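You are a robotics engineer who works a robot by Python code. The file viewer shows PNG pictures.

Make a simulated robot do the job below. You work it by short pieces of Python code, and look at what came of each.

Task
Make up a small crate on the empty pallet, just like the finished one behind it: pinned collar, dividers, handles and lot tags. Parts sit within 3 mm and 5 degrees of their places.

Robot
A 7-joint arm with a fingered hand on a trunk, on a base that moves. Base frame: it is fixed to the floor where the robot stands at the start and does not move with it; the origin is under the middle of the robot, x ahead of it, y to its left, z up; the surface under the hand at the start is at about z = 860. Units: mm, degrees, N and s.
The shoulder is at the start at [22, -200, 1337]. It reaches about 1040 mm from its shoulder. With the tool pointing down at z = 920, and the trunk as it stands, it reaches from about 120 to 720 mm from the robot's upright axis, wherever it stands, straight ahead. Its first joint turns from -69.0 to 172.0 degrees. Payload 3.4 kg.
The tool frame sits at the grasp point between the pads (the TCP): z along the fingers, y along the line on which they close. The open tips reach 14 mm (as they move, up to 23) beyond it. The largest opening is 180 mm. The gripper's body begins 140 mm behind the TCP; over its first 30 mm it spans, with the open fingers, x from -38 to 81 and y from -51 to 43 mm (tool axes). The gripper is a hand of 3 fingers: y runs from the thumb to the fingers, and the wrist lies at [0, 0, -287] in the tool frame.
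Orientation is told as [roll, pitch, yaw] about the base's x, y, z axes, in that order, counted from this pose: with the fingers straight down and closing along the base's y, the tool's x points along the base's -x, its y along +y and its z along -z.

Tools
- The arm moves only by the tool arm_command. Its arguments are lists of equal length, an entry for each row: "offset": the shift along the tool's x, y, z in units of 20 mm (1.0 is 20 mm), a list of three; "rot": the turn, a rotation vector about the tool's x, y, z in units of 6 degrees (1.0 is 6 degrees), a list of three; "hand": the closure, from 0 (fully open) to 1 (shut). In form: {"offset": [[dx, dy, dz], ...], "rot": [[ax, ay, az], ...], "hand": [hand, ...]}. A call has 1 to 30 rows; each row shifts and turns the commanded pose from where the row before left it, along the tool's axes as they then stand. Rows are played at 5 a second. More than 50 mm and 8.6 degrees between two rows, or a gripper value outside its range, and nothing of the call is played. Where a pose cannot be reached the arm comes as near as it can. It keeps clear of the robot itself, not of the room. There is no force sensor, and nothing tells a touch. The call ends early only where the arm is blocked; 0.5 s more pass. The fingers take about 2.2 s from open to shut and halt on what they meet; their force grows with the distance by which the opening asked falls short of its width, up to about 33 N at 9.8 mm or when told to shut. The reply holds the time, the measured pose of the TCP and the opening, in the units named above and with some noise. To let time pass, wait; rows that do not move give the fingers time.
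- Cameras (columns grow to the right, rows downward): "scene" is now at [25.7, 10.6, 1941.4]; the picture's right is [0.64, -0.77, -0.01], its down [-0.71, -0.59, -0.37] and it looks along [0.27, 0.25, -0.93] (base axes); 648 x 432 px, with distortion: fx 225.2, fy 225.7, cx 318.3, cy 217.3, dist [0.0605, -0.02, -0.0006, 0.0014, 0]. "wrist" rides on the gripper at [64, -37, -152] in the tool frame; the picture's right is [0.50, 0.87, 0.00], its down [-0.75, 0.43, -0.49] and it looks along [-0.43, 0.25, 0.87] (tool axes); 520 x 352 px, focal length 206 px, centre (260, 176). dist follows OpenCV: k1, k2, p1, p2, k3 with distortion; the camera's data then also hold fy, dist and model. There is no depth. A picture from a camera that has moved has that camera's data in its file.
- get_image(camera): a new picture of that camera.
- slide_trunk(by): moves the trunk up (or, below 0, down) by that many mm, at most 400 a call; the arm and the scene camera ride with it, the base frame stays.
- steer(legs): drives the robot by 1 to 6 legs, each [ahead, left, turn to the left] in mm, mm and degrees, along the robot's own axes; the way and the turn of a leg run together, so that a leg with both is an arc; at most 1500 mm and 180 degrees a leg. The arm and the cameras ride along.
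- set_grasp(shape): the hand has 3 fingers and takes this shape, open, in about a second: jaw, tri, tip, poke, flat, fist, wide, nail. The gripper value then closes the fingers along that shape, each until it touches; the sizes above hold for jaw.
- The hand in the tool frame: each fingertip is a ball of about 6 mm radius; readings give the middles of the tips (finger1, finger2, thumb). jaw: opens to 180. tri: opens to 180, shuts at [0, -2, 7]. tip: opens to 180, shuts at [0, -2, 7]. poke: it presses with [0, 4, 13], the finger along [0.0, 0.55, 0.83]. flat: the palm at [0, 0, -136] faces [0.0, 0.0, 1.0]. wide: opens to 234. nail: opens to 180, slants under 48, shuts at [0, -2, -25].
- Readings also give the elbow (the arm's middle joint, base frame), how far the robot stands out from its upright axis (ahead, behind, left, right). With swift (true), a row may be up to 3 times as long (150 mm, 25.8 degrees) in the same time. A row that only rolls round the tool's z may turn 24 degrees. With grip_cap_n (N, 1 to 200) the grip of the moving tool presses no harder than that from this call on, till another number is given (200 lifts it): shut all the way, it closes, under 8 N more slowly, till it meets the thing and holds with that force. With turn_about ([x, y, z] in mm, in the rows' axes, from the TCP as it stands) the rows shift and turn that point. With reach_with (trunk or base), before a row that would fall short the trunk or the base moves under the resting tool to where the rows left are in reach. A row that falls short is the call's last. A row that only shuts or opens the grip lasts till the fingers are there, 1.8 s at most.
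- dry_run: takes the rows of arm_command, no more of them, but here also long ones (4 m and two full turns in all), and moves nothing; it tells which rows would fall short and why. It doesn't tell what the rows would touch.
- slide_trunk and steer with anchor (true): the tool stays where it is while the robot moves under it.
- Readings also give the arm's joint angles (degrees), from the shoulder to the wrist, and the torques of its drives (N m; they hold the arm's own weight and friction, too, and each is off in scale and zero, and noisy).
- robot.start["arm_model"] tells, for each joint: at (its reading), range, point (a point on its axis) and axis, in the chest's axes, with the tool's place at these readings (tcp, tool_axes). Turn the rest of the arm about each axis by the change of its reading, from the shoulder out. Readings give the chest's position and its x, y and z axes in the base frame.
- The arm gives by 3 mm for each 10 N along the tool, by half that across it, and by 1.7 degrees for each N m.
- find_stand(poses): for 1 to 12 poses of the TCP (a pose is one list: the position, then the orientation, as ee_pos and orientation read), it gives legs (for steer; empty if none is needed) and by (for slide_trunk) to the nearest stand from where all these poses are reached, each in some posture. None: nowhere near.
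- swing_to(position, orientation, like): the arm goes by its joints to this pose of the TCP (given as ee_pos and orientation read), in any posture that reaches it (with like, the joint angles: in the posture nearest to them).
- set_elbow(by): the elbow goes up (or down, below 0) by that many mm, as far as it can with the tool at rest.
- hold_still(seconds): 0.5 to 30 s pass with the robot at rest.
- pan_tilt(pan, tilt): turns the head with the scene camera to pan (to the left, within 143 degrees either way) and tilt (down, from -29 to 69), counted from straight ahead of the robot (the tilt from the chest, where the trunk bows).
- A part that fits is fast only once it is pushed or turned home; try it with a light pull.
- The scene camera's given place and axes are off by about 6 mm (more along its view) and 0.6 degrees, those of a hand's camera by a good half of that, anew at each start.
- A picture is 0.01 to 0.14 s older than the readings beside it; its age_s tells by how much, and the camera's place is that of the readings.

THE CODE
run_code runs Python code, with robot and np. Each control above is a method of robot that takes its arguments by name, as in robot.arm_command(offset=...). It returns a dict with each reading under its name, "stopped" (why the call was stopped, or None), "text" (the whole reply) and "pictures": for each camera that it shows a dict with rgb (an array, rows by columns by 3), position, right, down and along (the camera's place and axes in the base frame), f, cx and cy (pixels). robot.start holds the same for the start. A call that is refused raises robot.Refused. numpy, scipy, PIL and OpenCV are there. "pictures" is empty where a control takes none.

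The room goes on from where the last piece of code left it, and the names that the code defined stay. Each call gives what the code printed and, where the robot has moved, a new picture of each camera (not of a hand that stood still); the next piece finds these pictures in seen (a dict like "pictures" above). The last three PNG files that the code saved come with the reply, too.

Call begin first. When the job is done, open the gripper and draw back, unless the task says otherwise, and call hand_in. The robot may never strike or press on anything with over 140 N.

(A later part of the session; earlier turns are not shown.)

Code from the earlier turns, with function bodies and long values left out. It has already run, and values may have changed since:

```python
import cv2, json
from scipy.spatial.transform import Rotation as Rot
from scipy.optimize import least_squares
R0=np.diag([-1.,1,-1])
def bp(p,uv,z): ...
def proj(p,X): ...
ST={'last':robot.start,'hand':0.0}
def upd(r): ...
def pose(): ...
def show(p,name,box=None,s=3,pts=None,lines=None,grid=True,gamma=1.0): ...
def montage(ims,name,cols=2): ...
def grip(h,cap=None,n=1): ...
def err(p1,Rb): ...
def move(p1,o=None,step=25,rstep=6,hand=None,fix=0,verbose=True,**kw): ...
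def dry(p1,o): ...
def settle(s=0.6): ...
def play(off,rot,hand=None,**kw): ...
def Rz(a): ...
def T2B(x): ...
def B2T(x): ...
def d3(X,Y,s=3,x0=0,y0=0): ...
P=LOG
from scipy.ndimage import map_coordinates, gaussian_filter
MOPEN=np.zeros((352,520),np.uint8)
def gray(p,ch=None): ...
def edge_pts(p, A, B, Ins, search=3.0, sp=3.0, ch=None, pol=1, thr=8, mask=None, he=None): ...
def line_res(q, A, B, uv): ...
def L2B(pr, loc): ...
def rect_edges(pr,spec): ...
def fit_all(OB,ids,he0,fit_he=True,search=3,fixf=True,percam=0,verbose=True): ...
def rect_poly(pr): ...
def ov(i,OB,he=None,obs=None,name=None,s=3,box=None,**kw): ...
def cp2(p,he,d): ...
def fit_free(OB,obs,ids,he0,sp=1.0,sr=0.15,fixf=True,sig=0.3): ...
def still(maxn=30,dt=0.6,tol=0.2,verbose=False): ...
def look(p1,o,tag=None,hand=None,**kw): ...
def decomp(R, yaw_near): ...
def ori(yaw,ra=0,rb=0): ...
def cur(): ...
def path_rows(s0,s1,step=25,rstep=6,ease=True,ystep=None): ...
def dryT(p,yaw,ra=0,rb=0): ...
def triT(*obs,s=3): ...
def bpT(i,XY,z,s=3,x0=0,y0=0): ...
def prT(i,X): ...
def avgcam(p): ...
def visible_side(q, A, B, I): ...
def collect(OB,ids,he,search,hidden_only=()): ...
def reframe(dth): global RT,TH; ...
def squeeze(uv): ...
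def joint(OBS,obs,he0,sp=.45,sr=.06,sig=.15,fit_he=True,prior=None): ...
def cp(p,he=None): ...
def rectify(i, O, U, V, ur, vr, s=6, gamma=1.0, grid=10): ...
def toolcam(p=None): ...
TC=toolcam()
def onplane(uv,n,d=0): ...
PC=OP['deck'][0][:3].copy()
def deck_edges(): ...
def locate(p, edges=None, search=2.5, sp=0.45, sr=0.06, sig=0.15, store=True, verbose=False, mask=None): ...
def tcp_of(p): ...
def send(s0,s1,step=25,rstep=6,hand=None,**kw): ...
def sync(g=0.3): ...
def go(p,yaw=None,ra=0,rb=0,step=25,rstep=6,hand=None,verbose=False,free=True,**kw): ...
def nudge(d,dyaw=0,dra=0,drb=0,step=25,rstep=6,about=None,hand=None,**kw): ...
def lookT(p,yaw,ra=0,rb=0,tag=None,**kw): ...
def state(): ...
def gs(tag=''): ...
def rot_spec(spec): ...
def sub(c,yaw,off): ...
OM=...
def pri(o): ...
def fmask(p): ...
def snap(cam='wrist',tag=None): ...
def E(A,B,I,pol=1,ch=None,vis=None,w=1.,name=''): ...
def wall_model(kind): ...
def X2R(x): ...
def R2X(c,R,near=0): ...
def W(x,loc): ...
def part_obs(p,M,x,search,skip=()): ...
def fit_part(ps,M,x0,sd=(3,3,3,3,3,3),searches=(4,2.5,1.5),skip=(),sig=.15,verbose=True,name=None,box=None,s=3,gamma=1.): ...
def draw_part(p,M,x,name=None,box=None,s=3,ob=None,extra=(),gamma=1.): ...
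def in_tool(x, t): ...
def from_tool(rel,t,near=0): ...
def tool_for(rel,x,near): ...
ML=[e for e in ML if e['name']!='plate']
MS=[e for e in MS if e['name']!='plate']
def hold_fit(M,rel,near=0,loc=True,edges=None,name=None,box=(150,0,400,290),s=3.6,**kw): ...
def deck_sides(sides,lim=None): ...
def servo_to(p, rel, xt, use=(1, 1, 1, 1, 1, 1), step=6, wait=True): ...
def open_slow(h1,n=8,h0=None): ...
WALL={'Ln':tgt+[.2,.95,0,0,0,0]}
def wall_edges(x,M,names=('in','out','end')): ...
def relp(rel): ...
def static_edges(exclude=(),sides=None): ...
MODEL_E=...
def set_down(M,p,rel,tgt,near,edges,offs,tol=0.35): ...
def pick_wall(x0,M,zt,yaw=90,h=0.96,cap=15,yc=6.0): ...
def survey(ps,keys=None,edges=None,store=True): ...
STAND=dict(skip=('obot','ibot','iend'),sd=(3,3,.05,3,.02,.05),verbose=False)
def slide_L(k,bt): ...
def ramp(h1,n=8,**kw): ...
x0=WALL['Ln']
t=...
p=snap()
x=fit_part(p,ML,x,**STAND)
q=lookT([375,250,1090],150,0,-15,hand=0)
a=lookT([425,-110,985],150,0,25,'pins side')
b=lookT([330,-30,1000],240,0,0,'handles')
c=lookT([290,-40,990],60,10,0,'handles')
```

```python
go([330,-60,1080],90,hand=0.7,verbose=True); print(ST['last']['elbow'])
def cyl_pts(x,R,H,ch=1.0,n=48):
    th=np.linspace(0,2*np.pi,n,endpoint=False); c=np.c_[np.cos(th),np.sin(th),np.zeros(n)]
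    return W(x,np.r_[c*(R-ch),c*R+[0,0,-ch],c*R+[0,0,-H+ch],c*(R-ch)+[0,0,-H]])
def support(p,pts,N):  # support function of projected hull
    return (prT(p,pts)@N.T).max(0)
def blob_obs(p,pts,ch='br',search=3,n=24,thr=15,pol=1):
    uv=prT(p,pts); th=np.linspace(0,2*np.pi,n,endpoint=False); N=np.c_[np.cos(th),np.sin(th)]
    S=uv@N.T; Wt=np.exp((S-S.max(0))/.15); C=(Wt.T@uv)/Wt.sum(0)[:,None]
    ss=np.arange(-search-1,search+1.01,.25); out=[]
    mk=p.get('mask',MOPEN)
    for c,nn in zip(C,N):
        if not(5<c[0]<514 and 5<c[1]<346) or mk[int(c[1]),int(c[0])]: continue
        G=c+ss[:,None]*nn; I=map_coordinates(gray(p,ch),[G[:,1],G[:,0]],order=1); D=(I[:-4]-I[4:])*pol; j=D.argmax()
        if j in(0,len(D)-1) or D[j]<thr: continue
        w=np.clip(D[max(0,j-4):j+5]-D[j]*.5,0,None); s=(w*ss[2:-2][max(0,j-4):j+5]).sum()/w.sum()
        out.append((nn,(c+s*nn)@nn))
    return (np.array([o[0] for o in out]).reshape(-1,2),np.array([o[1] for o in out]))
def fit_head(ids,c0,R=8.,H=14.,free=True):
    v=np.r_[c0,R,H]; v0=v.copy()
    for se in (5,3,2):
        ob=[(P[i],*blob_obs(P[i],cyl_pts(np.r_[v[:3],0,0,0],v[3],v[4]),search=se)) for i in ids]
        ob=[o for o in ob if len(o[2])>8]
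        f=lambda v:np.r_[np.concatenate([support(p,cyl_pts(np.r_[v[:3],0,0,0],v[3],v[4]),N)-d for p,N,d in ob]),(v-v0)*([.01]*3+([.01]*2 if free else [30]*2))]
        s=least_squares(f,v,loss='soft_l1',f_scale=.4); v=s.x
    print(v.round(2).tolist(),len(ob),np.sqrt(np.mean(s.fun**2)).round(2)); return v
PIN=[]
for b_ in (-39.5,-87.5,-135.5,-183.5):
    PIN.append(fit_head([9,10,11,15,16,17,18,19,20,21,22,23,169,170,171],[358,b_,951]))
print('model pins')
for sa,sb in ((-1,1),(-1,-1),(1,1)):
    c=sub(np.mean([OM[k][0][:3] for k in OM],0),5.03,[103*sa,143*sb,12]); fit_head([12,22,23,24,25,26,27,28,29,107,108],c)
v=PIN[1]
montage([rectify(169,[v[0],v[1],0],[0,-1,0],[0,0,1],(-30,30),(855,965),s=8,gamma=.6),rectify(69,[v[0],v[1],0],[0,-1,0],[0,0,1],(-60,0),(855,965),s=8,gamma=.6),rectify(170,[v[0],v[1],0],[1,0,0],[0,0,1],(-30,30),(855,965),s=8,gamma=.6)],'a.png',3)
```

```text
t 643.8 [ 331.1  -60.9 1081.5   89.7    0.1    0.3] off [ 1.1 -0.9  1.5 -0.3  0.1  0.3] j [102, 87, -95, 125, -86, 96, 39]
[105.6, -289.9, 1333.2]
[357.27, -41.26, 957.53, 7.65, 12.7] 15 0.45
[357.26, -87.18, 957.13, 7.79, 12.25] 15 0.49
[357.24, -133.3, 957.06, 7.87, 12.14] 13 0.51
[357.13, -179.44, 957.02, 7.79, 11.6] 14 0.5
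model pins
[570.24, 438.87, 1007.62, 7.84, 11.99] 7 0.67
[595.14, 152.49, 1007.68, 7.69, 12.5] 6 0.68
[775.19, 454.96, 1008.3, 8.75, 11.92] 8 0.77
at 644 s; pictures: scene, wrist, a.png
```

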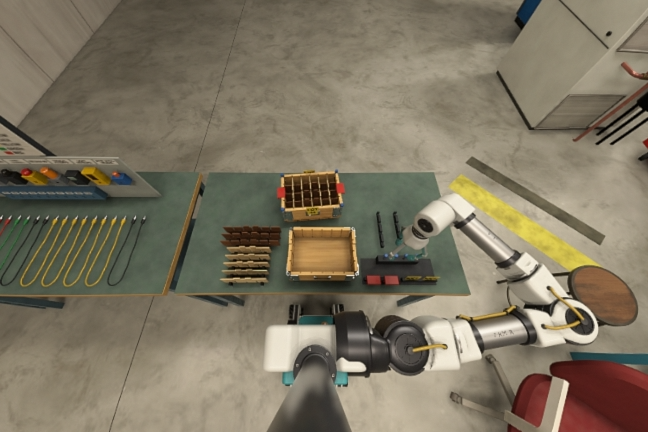

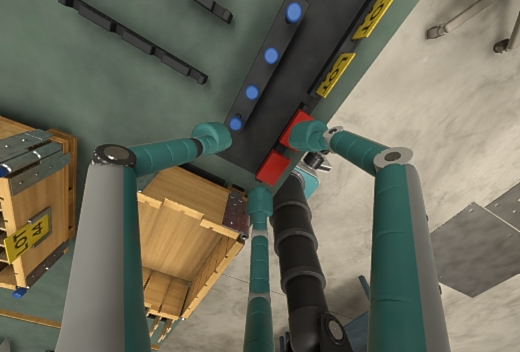

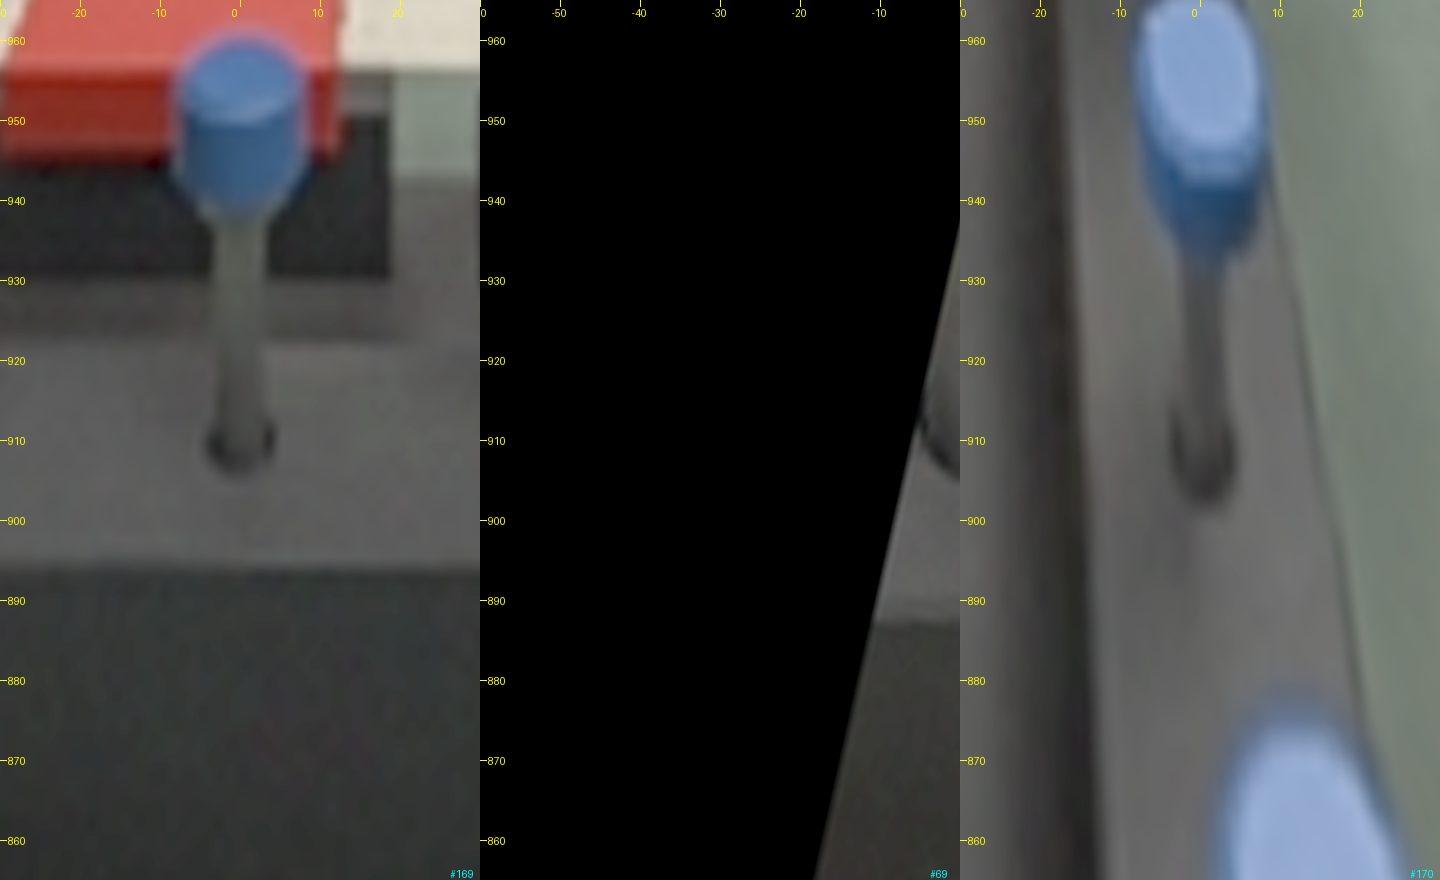

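```python
def head_in(p,c0,z=None,R=7.8,H=12.1,free_z=False):
    v=np.array(c0,float)
    for se in (4,2.5):
        N,d=blob_obs(p,cyl_pts(np.r_[v,0,0,0],R,H),search=se)
        s=least_squares(lambda u:np.r_[support(p,cyl_pts(np.r_[u,0,0,0],R,H),N)-d,(u-c0)*[.02,.02,.3 if free_z else 20]],v,loss='soft_l1',f_scale=.4); v=s.x
    return v,len(d)
def pin_pick(k,yaw=150):
    c=PIN[k][:3].copy()
    go([c[0],c[1],1050],yaw,hand=0.80)
    go([c[0],c[1],978],yaw,step=12)
    p=snap(); v,n=head_in(p,c); t=tcp_of(p); print('head-tcp',v-t[:3],n)
    nudge([v[0]-t[0],v[1]-t[1],958.3-t[2]],step=6); still(dt=.5)
    p=snap(); v,n=head_in(p,c); t=tcp_of(p); print('head-tcp',v-t[:3],n)
    if np.abs((v-t[:3])[:2]).max()>.9:
        nudge([v[0]-t[0],v[1]-t[1],0]); still(dt=.5); p=snap(); v,n=head_in(p,c); t=tcp_of(p); print('head-tcp',v-t[:3],n)
    grip(0.9,cap=8,n=2); grip(0.975,n=2); settle(.6); gs()
    p1=snap()
    nudge([0,0,20],step=5); still(dt=.5); p2=snap(); gs()
    nudge([0,0,45],step=7); still(dt=.5); sync(); p3=snap(); gs()
    montage([show(q,None,box=(215,95,305,205),s=5.5,gamma=.7) for q in (p1,p2,p3)],'a.png',3)
pin_pick(0)
```

```text
head-tcp [  0.1  -0.  -19.9] 16
head-tcp [-0.   0.3 -0.7] 14
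 w 13.3 tips [[9.6, 6.2, 7.2], [-10.5, 6.2, 6.9], [0.1, -11.8, 6.7]]
 w 13.3 tips [[9.6, 6.2, 7.2], [-10.5, 6.2, 6.9], [0.1, -11.8, 6.7]]
 w 13.1 tips [[9.6, 6.2, 7.2], [-10.5, 6.2, 6.9], [0.1, -11.8, 6.7]]
at 661 s; pictures: scene, wrist, a.png
```

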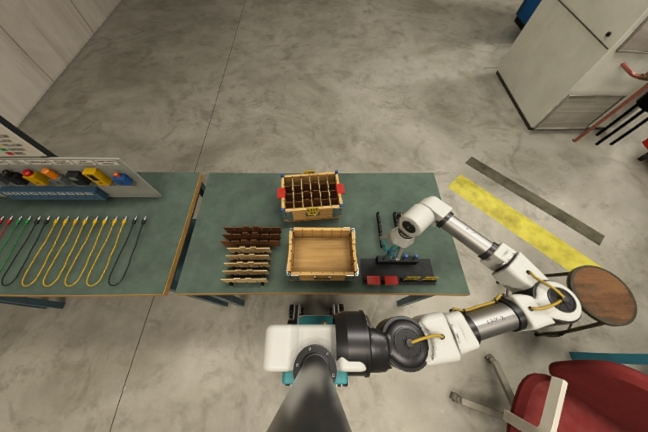

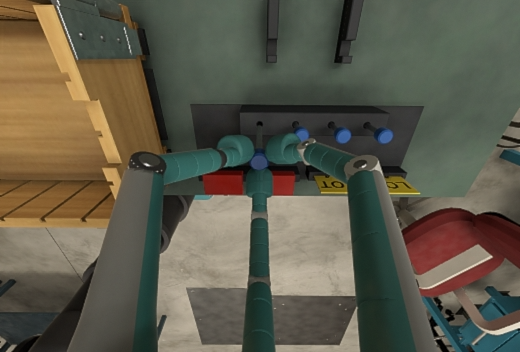

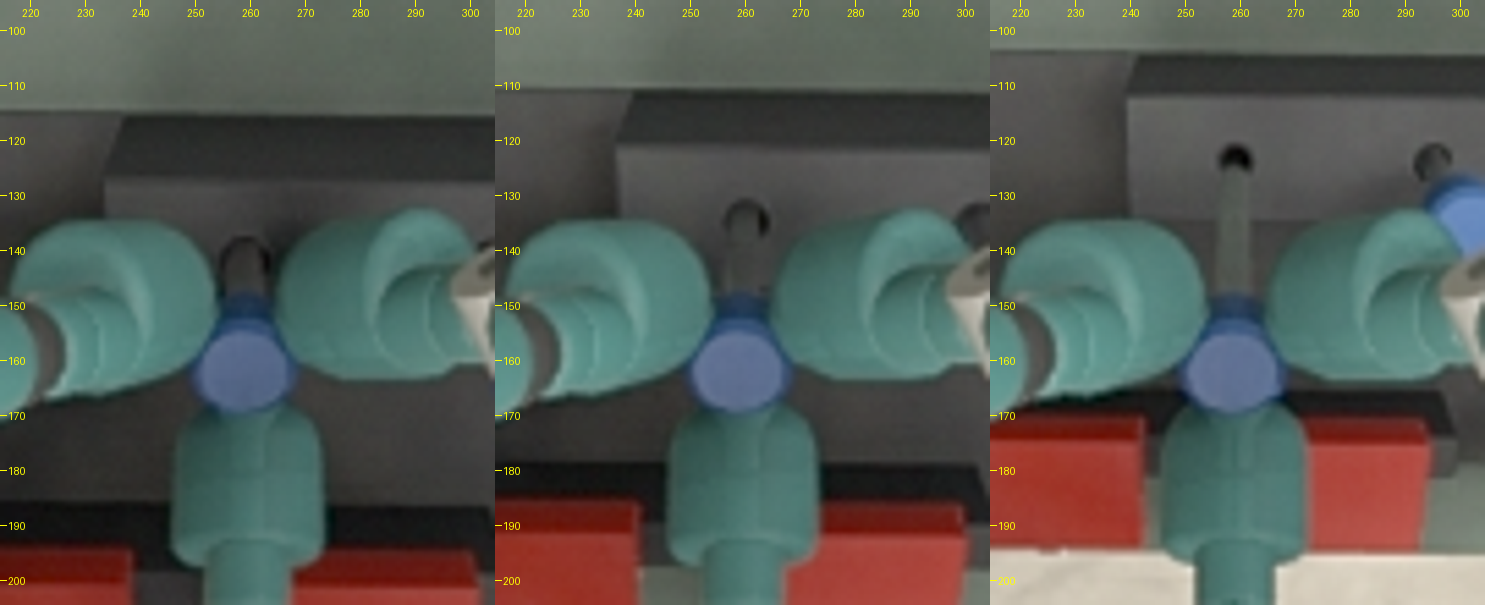

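```python
go([357,-41,1115],150,step=15)
go([400,190,1115],150,verbose=True)
p=snap()
ax=[proj(TC,[[0,0,z]])[0] for z in (1,13,70,80,90,100)]; print(np.round(ax,1).tolist())
show(p,'a.png',box=(235,105,285,180),s=14,pts=ax);
```

```text
t 667.7 [ 399.7  190.2 1114.   149.9    0.4   -0.3] off [-0.3  0.2 -1.  -0.1  0.4 -0.3] j [101, 42, -91, 115, -80, 92, 13]
[[259.4, 162.2], [259.4, 156.1], [259.7, 134.9], [259.7, 132.1], [259.8, 129.5], [259.8, 127.0]]
at 668 s; pictures: scene, wrist, a.png
```

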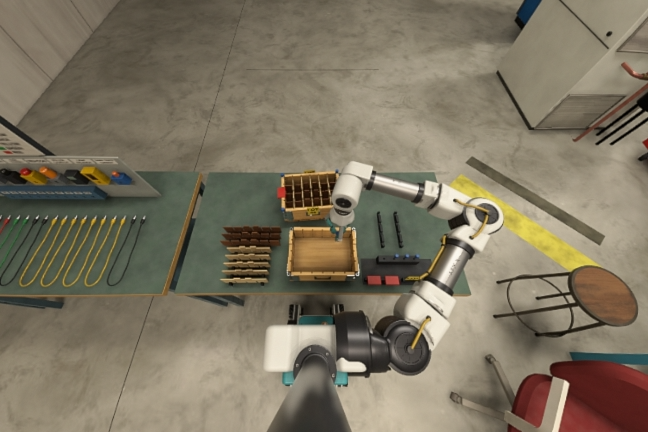

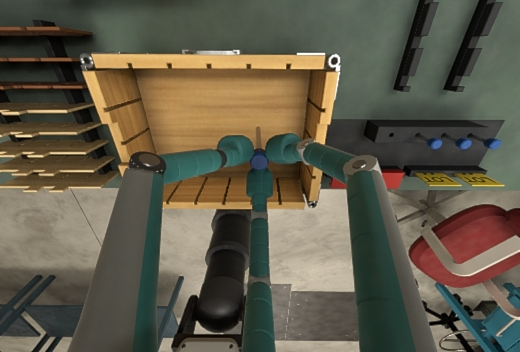

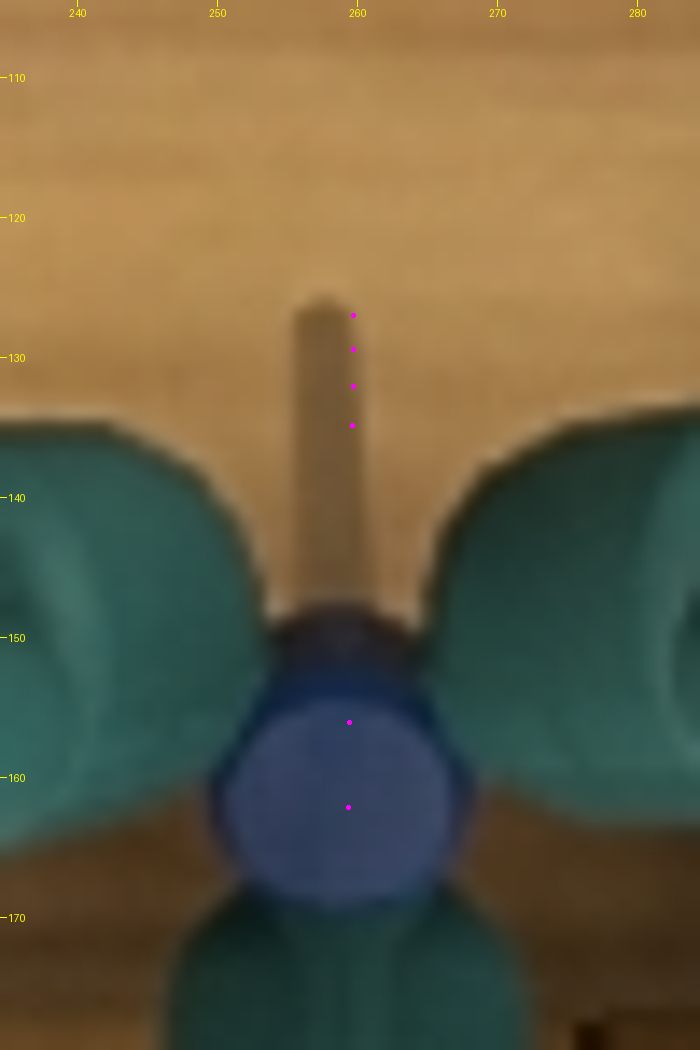

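```python
ZR=993.3; LP=90.
def pin_tip(p):
    # centre of the shaft's end circle, by matching a capsule outline on the wood background
    g=gray(p); cs=[]
    for v in range(131,143):
        row=g[v,250:269]; bg=(row[:2].mean()+row[-2:].mean())/2 if v<135 else None
        d=np.diff(gaussian_filter(row,.6)); i0=4+d[4:10].argmin() if False else d[2:12].argmin()+2; i1=i0+3+d[i0+3:i0+8].argmax()
        def sub_(d,i): return i+.5*(d[i-1]-d[i+1])/(d[i-1]-2*d[i]+d[i+1])
        if i1+1<len(d): cs.append((v,250.5+(sub_(d,i0)+sub_(d,i1))/2))
    cs=np.array(cs); m,b=np.polyfit(cs[:,0],cs[:,1],1)
    vs=np.arange(118,136,.25); prof=np.mean([map_coordinates(g,[vs,m*vs+b+o],order=3) for o in(-.5,0,.5)],0); D=prof[:-4]-prof[4:]; vt=vs[2:-2][D.argmax()]
    return np.array([m*(vt+2.2)+b,vt+2.2])
def pin_rel(p,tip=None):
    tip=pin_tip(p) if tip is None else np.array(tip)
    g=gaussian_filter(gray(p,'b')-.6*gray(p,'r'),.6)[148:176,245:274]
    hsv=p['rgb'][148:176,245:274].astype(float); blue=(hsv[...,2]-hsv[...,1]>12)&(hsv[...,0]>0.45*hsv[...,2])
    blue=cv2.morphologyEx(blue.astype(np.uint8),cv2.MORPH_OPEN,np.ones((5,5),np.uint8))
    yy,xx=np.nonzero(blue); hd=np.array([xx.mean()+245,yy.mean()+148])
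    A=onplane(hd,[0,0,1],1.0); B=onplane(tip,[0,0,1],1.0+LP)
    print('head px',hd,'tip px',tip,'head',A,'tip',B)
    A=A@R0; B=B@R0   # into the hand frame used by X2R
    z=(A-B)/np.linalg.norm(A-B); ax=np.cross([0,0,1],z)
    return A,Rot.from_rotvec(ax).as_matrix()
rel=pin_rel(p)
def ring_of(k,s): return W(WALL[k],[0,s*103,-2])
CORN={'fr':('Sr',-1),'nr':('Sr',1),'fl':('Sl',1),'nl':('Sl',-1)}
def pin_target(ring,dz,yaw=150): return np.r_[ring+[0,0,LP+5+dz],yaw,0,0]
ring=ring_of(*CORN['fr']); print(ring-PC)
t=tool_for(rel,pin_target(ring,12),150); print(t)
go(t[:3]+[0,0,5],*t[3:]); go(t[:3],*t[3:],verbose=True)
p=snap(); locate(p,static_edges()+MODEL_E,verbose=True)
x=from_tool(rel,tcp_of(p),150); tip=W(x,[0,0,-LP]); print('tip-ring',tip-ring)
circ=lambda c,r:np.array(c)+np.c_[np.cos(np.linspace(0,6.283,25)),np.sin(np.linspace(0,6.283,25)),np.zeros(25)]*r
show(p,'a.png',box=(230,100,290,175),s=14,lines=[prT(p,circ(ring,6.5)),prT(p,circ(tip,3))]);
```

```text
head px [259.2 162.4] tip px [257.7 128.2] head [-0.3  0.   1. ] tip [-0.1 -2.7 91. ]
[ 103.3 -143.8   88. ]
[ 471.2  106.1 1101.4  150.    -1.5    0.9]
t 671.6 [ 472.   105.3 1101.3  150.1   -1.3    0.8] off [ 0.9 -0.8 -0.1  0.1  0.2 -0.1] j [98, 49, -92, 104, -85, 94, -6]
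loc 13 d [-0.97, 0.09, -0.14, 0.02, -0.02, 0.01] res [-0.8 -0.7 -0.2 -1.  -0.5 -1.3  0.5  0.2  0.8 -0.  -0.6 -1.4 -1.6 -1.5 -1.3 -1.8 -0.5  0.2 -0.2  0.2 -0.   0.1 -3.1 -3.2  0.9 -2.8]
tip-ring [ 0.3 -0.1 17.7]
at 672 s; pictures: scene, wrist, a.png
```

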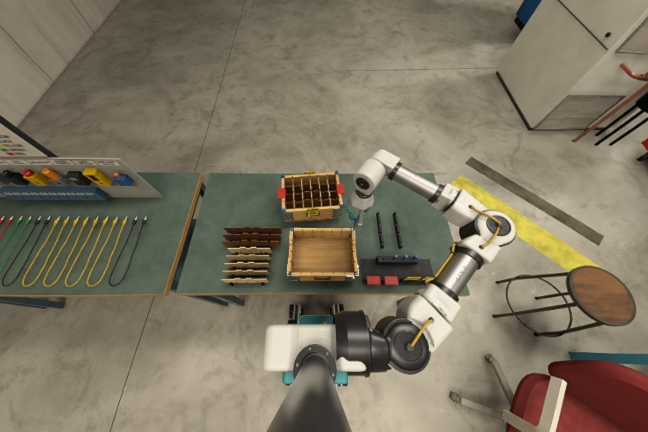

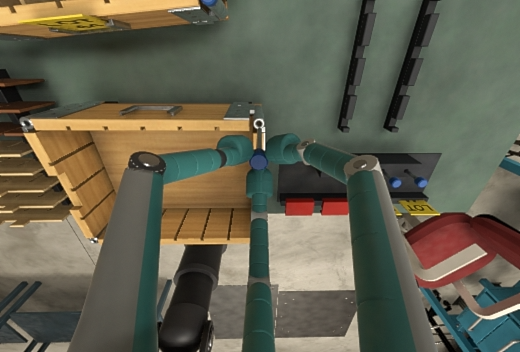

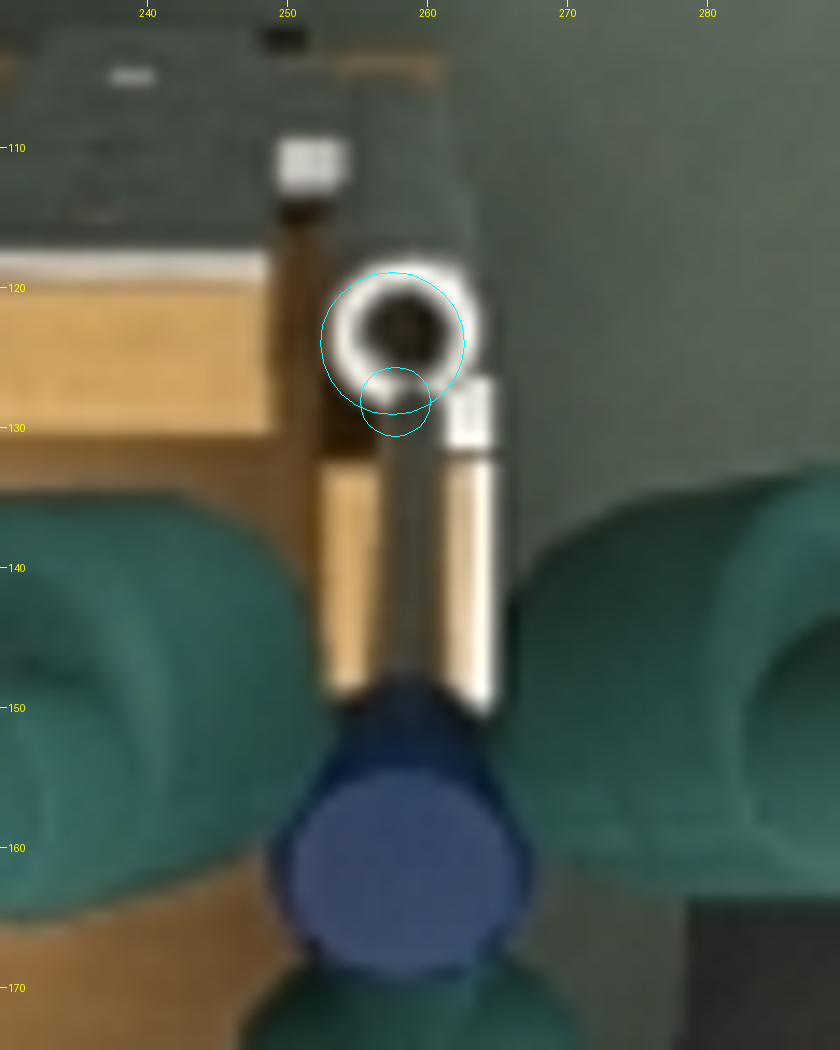

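```python
def ring_px(p,c0,search=2.5):
    # bright annulus: template match around the prediction
    u0=prT(p,c0)[0]; g=np.minimum(gray(p,'b'),200)
    th=np.radians(np.r_[np.arange(-100,101,10)])
    def pts(r): return prT(p,np.array(c0)+np.c_[np.cos(th+np.radians(ST['yaw']-150)),np.sin(th+np.radians(ST['yaw']-150)),0*th]*r)-u0
    A,B,C=pts(5.3),pts(2.3),pts(8.0); best=None
    for du in np.arange(-search,search+.01,.1):
        for dv in np.arange(-search,search+.01,.1):
            o=u0+[du,dv]; f=lambda Q:map_coordinates(g,[Q[:,1]+o[1],Q[:,0]+o[0]],order=1).mean()
            sc=f(A)-.6*f(B)-.4*f(C)
            if best is None or sc>best[0]: best=(sc,o)
    return best[1]
def bpx(p,uv,z): return B2T(bp(cp(p),uv,z))
p.pop('d',None)
rp=ring_px(p,ring); rg=bpx(p,rp,ZR); t=tcp_of(p); print(rp,rg-PC,t)
rel=pin_rel(p,(258.8,129.3)); x=from_tool(rel,t,150); print(x,'tip-ring',W(x,[0,0,-LP])-rg,'head-ring',x[:3]-rg)
```

```text
[258.4 123.2] [ 105.4 -145.2   87.9] [ 472.1  105.4 1102.2  150.1   -1.2    0.8]
head px [258.4 162.4] tip px [258.8 129.3] head [-0.6 -0.6  1. ] tip [-0.7 -0.9 91. ]
[ 471.9  106.2 1101.2  150.1   -1.     0.7] tip-ring [-2.2 -0.2 17.9] head-ring [ -1.1   1.4 107.9]
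at 672 s; pictures: none, as the robot has not moved
```

```python
ims=[]
for k in range(5):
    settle(.5+.11*k); q=snap(); ims.append(show(q,None,box=(245,112,273,172),s=11))
montage(ims,'a.png',5)
```

```text
at 675 s; pictures: scene, wrist, a.png
```

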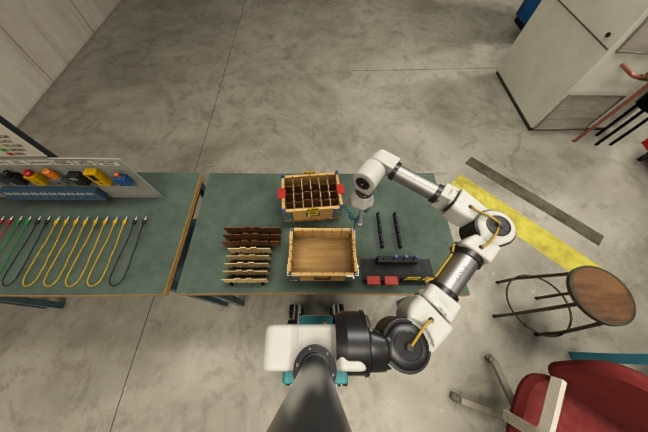

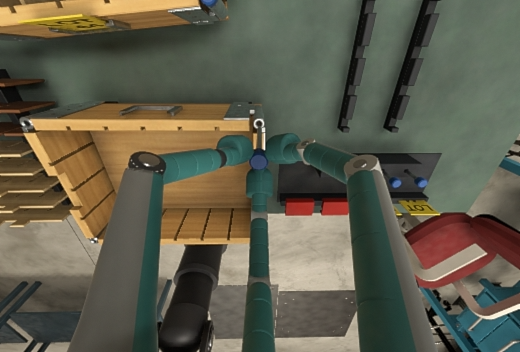

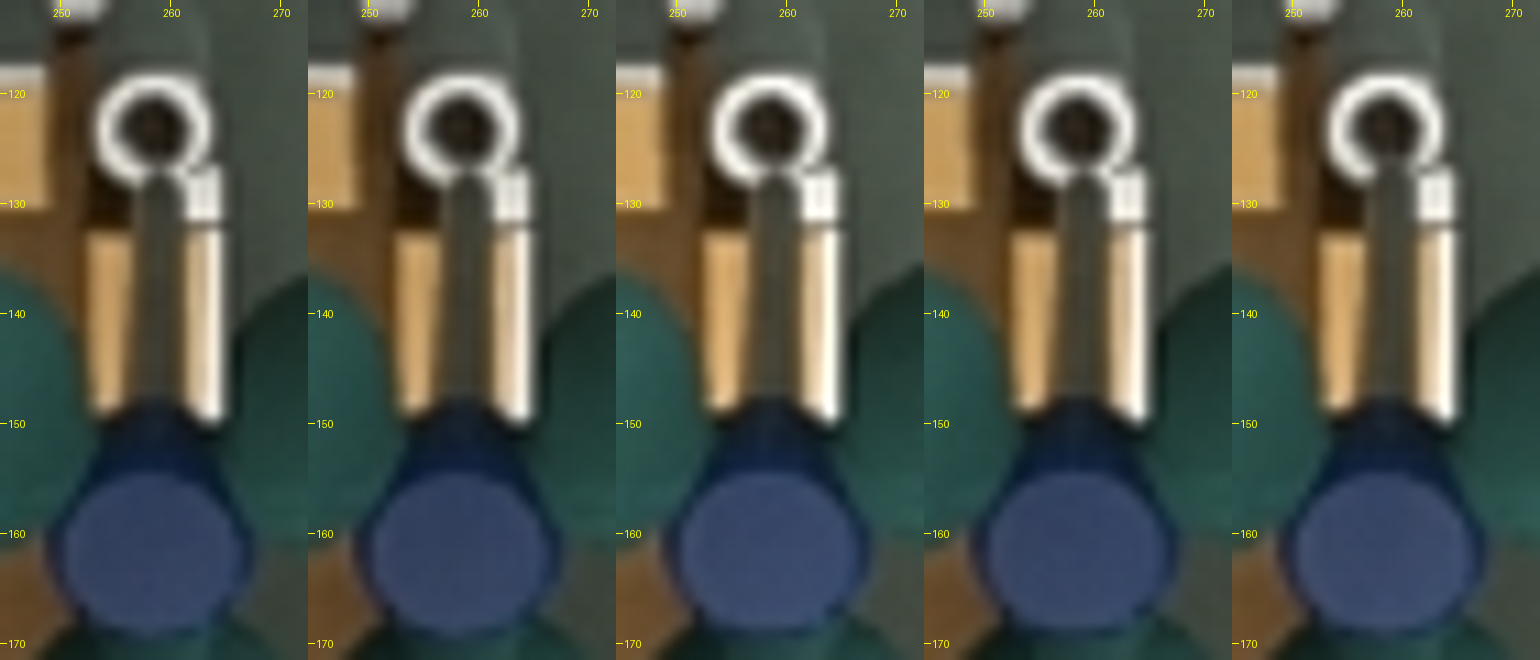

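```python
ims=[]
def pinshot(lab=''):
    still(dt=.5); q=snap(); t=tcp_of(q); x=from_tool(rel,t,150)
    ims.append(show(q,None,box=(243,112,275,172),s=9.6,lines=[prT(q,circ(rg,6.5))],gamma=.7)); print(lab,'head-ring',x[:3]-rg,ST['last']['fingertips'],ST['last']['joint torques']); return q
nudge([1.8,0,-9],step=4); q=pinshot()
nudge([0,0,-7],step=2); q=pinshot()
nudge([0,0,-7],step=2); q=pinshot()
montage(ims,'a.png',5)
```

```text
head-ring [ 0.4  2.3 98.9] [[9.5, 6.1, 6.5], [-10.2, 5.1, 6.7], [-0.5, -12.9, 7.0]] [27.36, -0.58, 7.18, 0.5, 0.64, 0.08, 0.05]
 head-ring [-1.4  2.3 91.2] [[9.5, 6.1, 6.5], [-10.2, 5.1, 6.7], [-0.5, -12.9, 7.0]] [27.07, -1.16, 6.96, 0.42, 0.69, -0.05, 0.04]
 head-ring [-0.7  1.8 84.2] [[10.2, 5.9, 7.8], [-10.0, 6.9, 6.8], [0.0, -11.6, 7.5]] [26.5, -0.44, 7.37, 0.9, 0.69, 0.0, 0.02]
at 681 s; pictures: scene, wrist, a.png
```

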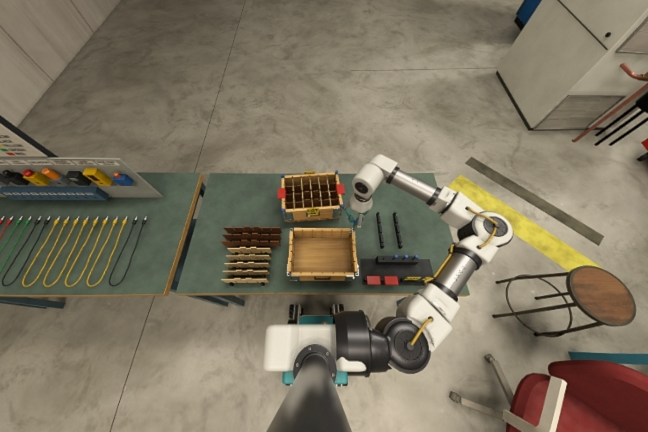

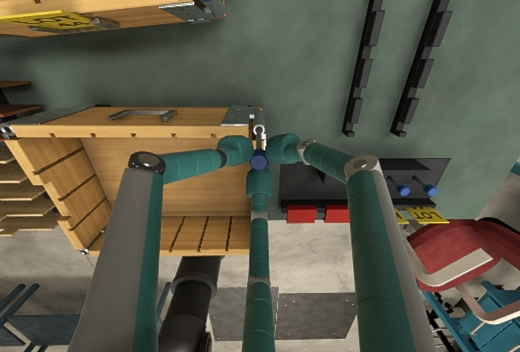

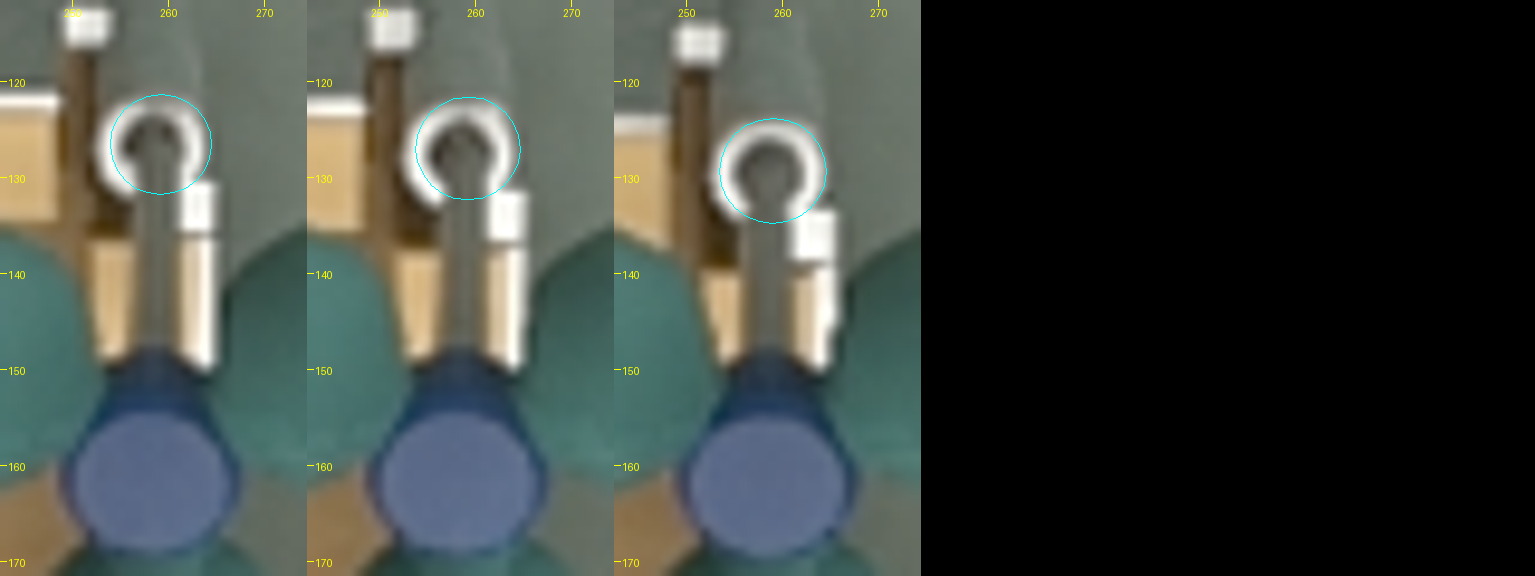

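```python
rg=rg+[-.2,.7,0]; ims=[]
def pinshot(lab=''):
    still(dt=.5); q=snap(); t=tcp_of(q); x=from_tool(rel,t,150)
    ims.append(show(q,None,box=(236,112,282,178),s=6.7,lines=[prT(q,circ(rg,6.5))],gamma=.7)); print(lab,'head-ring',x[:3]-rg,ST['last']['fingertips'],ST['last']['joint torques']); return q
nudge([.5,-.9,-26],step=4); q=pinshot()
nudge([0,0,-10],step=2); q=pinshot()
nudge([0,0,-10],step=2); q=pinshot()
montage(ims,'a.png',5)
```

```text
head-ring [ 1.2 -0.5 58.7] [[10.2, 5.9, 7.8], [-10.0, 6.9, 6.8], [0.0, -11.6, 7.5]] [27.07, -0.46, 7.25, 1.67, 0.56, 0.02, 0.06]
 head-ring [-1.   0.3 47.2] [[10.0, 5.7, 7.1], [-10.0, 6.9, 6.8], [0.0, -11.5, 6.8]] [27.41, 0.35, 6.95, 1.5, 0.6, 0.05, 0.04]
 head-ring [-0.5 -0.9 37.5] [[10.0, 5.7, 7.1], [-10.0, 6.9, 6.8], [0.0, -11.5, 6.8]] [26.57, 0.61, 7.03, 1.96, 0.55, 0.19, 0.05]
at 689 s; pictures: scene, wrist, a.png
```

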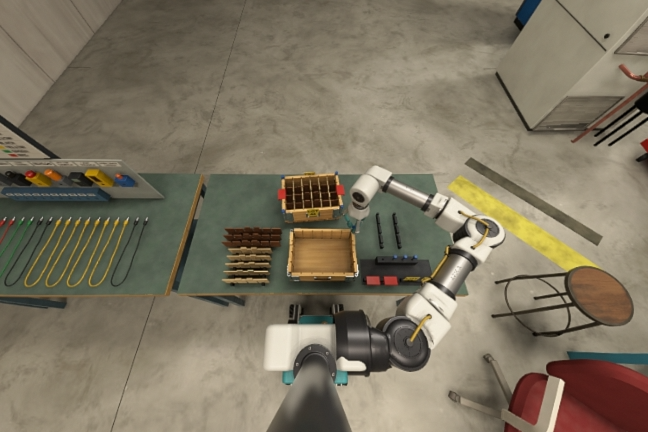

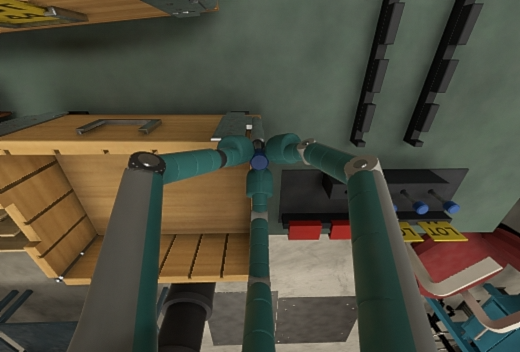

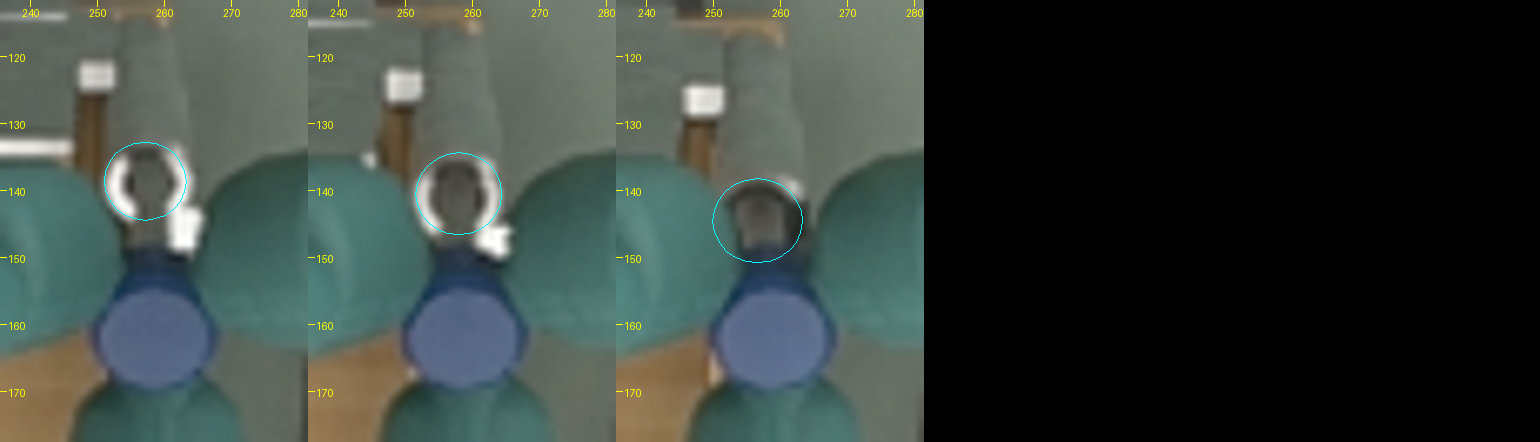

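```python
ims=[]
nudge([.3,.7,-17],step=3); q=pinshot()
x=from_tool(rel,tcp_of(q),150); nudge([0,0,14.2-(x[2]-ZR)],step=2); q=pinshot()
grip(0.8,n=2); settle(.5); q=pinshot()
nudge([0,0,25],step=6); q=pinshot()
montage(ims,'a.png',5)
v,n=head_in(q,np.r_[rg[:2],1007.7],free_z=True); print(v-PC,v[2],n)
```

```text
head-ring [ 0.6  0.3 20.5] [[10.0, 5.7, 7.1], [-10.0, 6.9, 6.8], [0.4, -12.1, 6.8]] [27.36, -0.07, 6.96, 1.87, 0.47, -0.15, 0.03]
 head-ring [ 0.5  0.  14.9] [[10.0, 5.7, 7.1], [-10.0, 6.9, 6.8], [-0.3, -12.7, 5.6]] [26.19, 0.63, 6.94, 1.57, 0.34, -0.11, 0.01]
 head-ring [-2.8 -0.3 16.3] [[20.9, 13.6, 7.1], [-22.1, 12.2, 7.4], [-0.5, -24.3, 6.0]] [24.99, 0.4, 6.22, 1.37, -0.59, -0.66, 0.08]
 head-ring [ 1.  -0.4 39.2] [[20.9, 13.6, 7.1], [-20.8, 12.4, 7.4], [-0.5, -24.3, 6.0]] [26.78, -0.14, 7.23, 1.69, 0.57, -0.08, 0.06]
[ 105.2 -145.   101.9] 1007.2100331774261 16
at 700 s; pictures: scene, wrist, a.png
```

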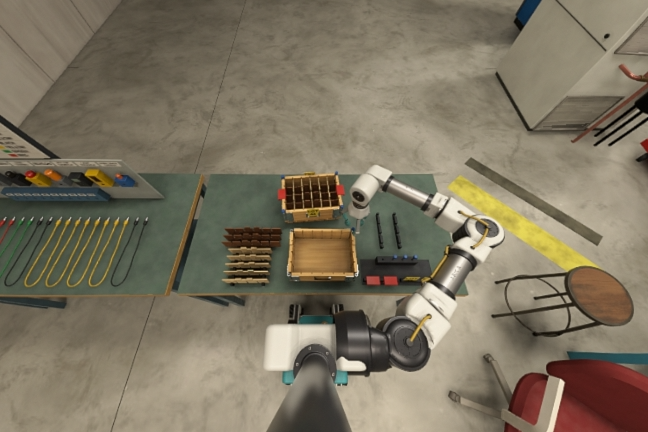

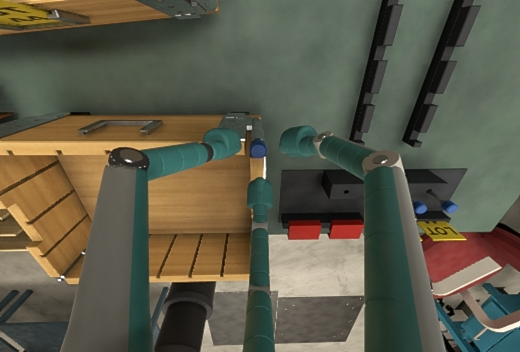

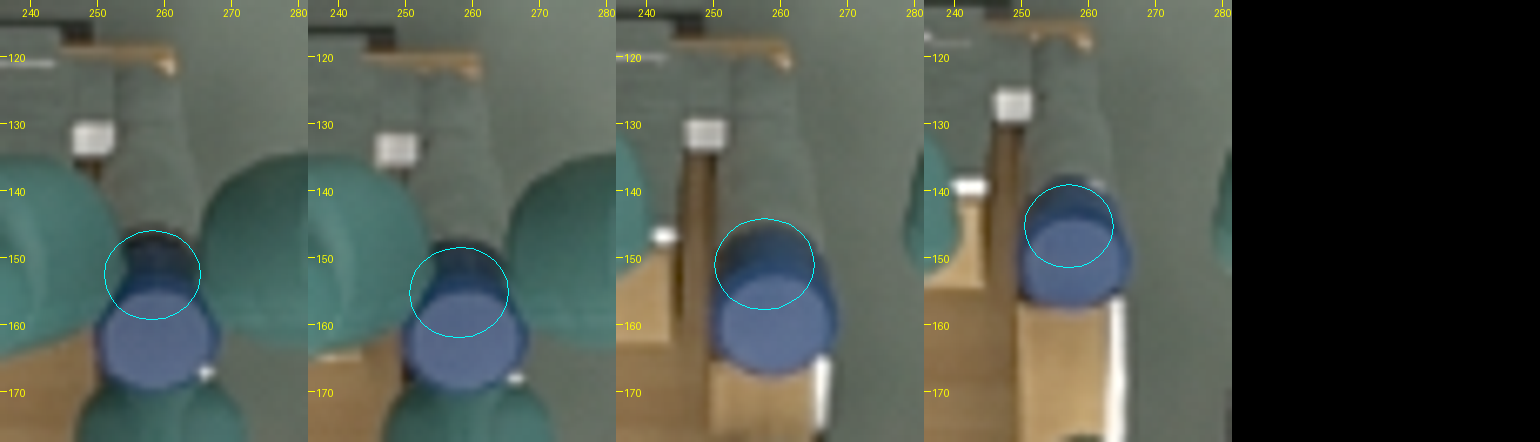

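```python
PINS={'fr':v}
def pin_hover(k,corner,yaw=150):
    global rel,rg,ims
    c=cur(); go([c[0],c[1],1075],150)
    pin_pick(k)
    c=cur(); go([c[0],c[1],1115],150,step=15)
    go([400,230,1115],150)
    p=snap(); rel=pin_rel(p); ims=[show(p,None,box=(243,112,275,172),s=9.6)]
    ring=ring_of(*CORN[corner])
    off=B2T(ori(yaw)@R0@W(np.r_[rel[0],R2X(rel[0],rel[1])[3:]],[0,0,-LP])); print('tip offset',off)
    t=ring+[0,0,19]-off
    go(t+[0,0,8],yaw); go(t,yaw,verbose=True)
    p=snap(); rp=ring_px(p,ring); rg=bpx(p,rp,ZR); x=from_tool(rel,tcp_of(p),150); tip=W(x,[0,0,-LP])
    print('ring',rg-PC,'model',ring-PC,'tip-ring',tip-rg)
    ims.append(show(p,None,box=(243,112,275,172),s=9.6,lines=[prT(p,circ(rg,6.5)),prT(p,circ(tip,3))],gamma=.7))
    montage(ims,'b.png',2)
    return tip-rg
e=pin_hover(1,'fl')
```

```text
head-tcp [  0.6   0.3 -20.6] 18
head-tcp [ 1.   0.2 -0.8] 19
head-tcp [ 0.1  0.4 -0.2] 16
 w 16.6 tips [[10.5, 6.4, 5.9], [-9.3, 5.5, 6.7], [0.2, -13.0, 4.9]]
 w 17.1 tips [[10.5, 6.4, 5.9], [-8.5, 5.0, 6.0], [0.2, -13.0, 4.9]]
 w 17.1 tips [[10.5, 6.4, 5.9], [-8.5, 5.0, 6.0], [0.2, -13.0, 4.9]]
code68:19: RuntimeWarning: Mean of empty slice.
  yy,xx=np.nonzero(blue); hd=np.array([xx.mean()+245,yy.mean()+148])
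numpy/_core/_methods.py:144: RuntimeWarning: invalid value encountered in scalar divide
  ret = ret.dtype.type(ret / rcount)
head px [nan nan] tip px [261.2 130.2] head [nan nan nan] tip [-0.2  2.1 91. ]
tip offset [nan nan nan]
Traceback (most recent call last):
  File "code74", line 13, in pin_hover
    go(t+[0,0,8],yaw); go(t,yaw,verbose=True)
    ~~^^^^^^^^^^^^^^^
  File "code26", line 21, in go
    r=send(s0,s1,step,rstep,hand,**kw)
  File "code26", line 4, in send
    off,rot=path_rows(s0,s1,step,rstep)
            ~~~~~~~~~^^^^^^^^^^^^^^^^^^
  File "code17", line 18, in path_rows
    n=max(1,int(np.ceil(max(np.linalg.norm(d[:3])/step,np.linalg.norm(d[3:])/rstep))))
            ~~~^^^^^^^^^^^^^^^^^^^^^^^^^^^^^^^^^^^^^^^^^^^^^^^^^^^^^^^^^^^^^^^^^^^^^^
ValueError: cannot convert float NaN to integer
at 728 s; pictures: scene, wrist, a.png
```

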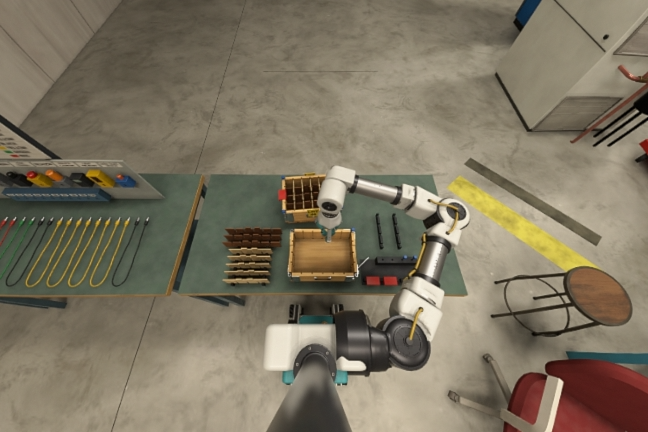

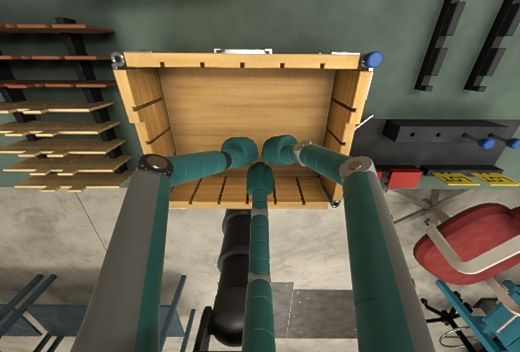

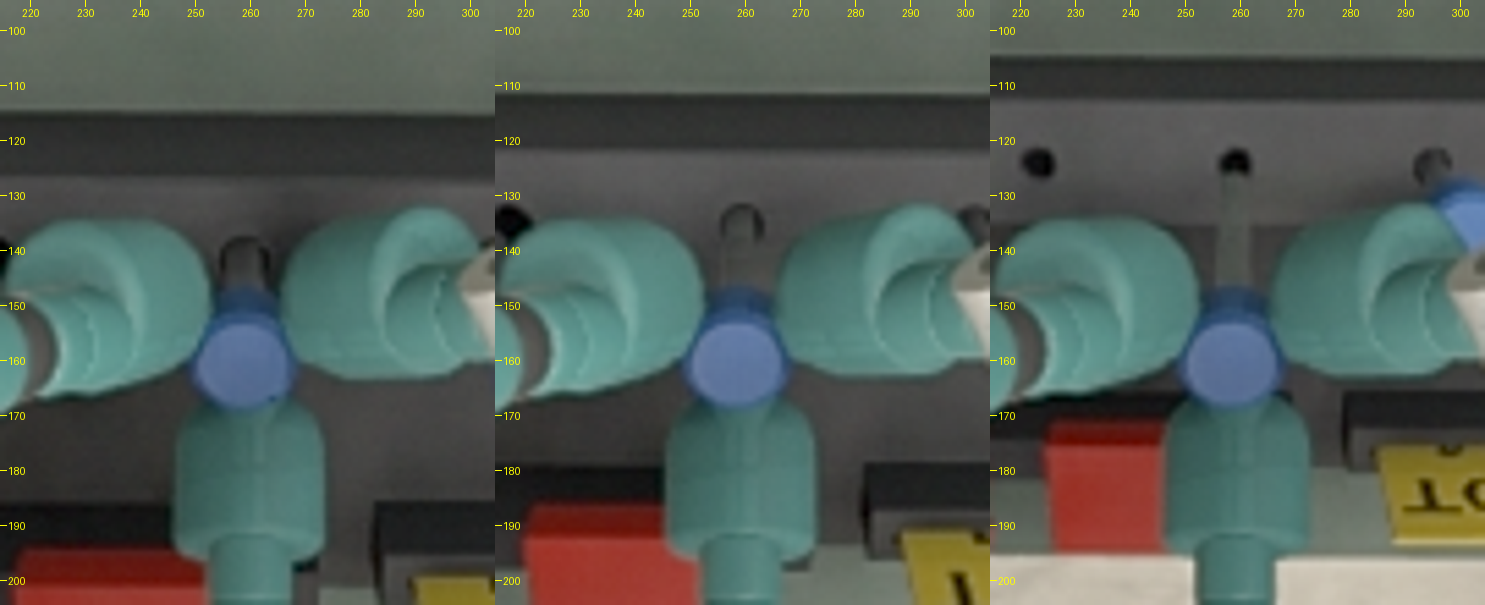

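```python
gs()
go([400,60,1110],150,hand=0.5)
a=lookT([370,60,1050],150,0,0,'dropped')
b=lookT([340,20,1050],90,0,0,'dropped')
show(a,'a.png',box=(160,30,380,200),s=6,gamma=.7);show(b,'b.png',box=(150,20,370,220),s=5,gamma=.7);
```

```text
w 4.3 tips [[7.3, 4.5, 7.1], [-7.2, 4.4, 6.6], [-0.1, -8.4, 7.2]]
201 dropped t 734.0 [ 369.2   59.9 1050.9  150.1   -0.1    0. ] j [80, 65, -78, 124, -92, 95, -1]
202 dropped t 737.6 [ 340.6   20.7 1050.6   89.9    0.1    0.3] j [80, 74, -78, 128, -91, 94, 54]
at 738 s; pictures: scene, wrist, a.png, b.png
```

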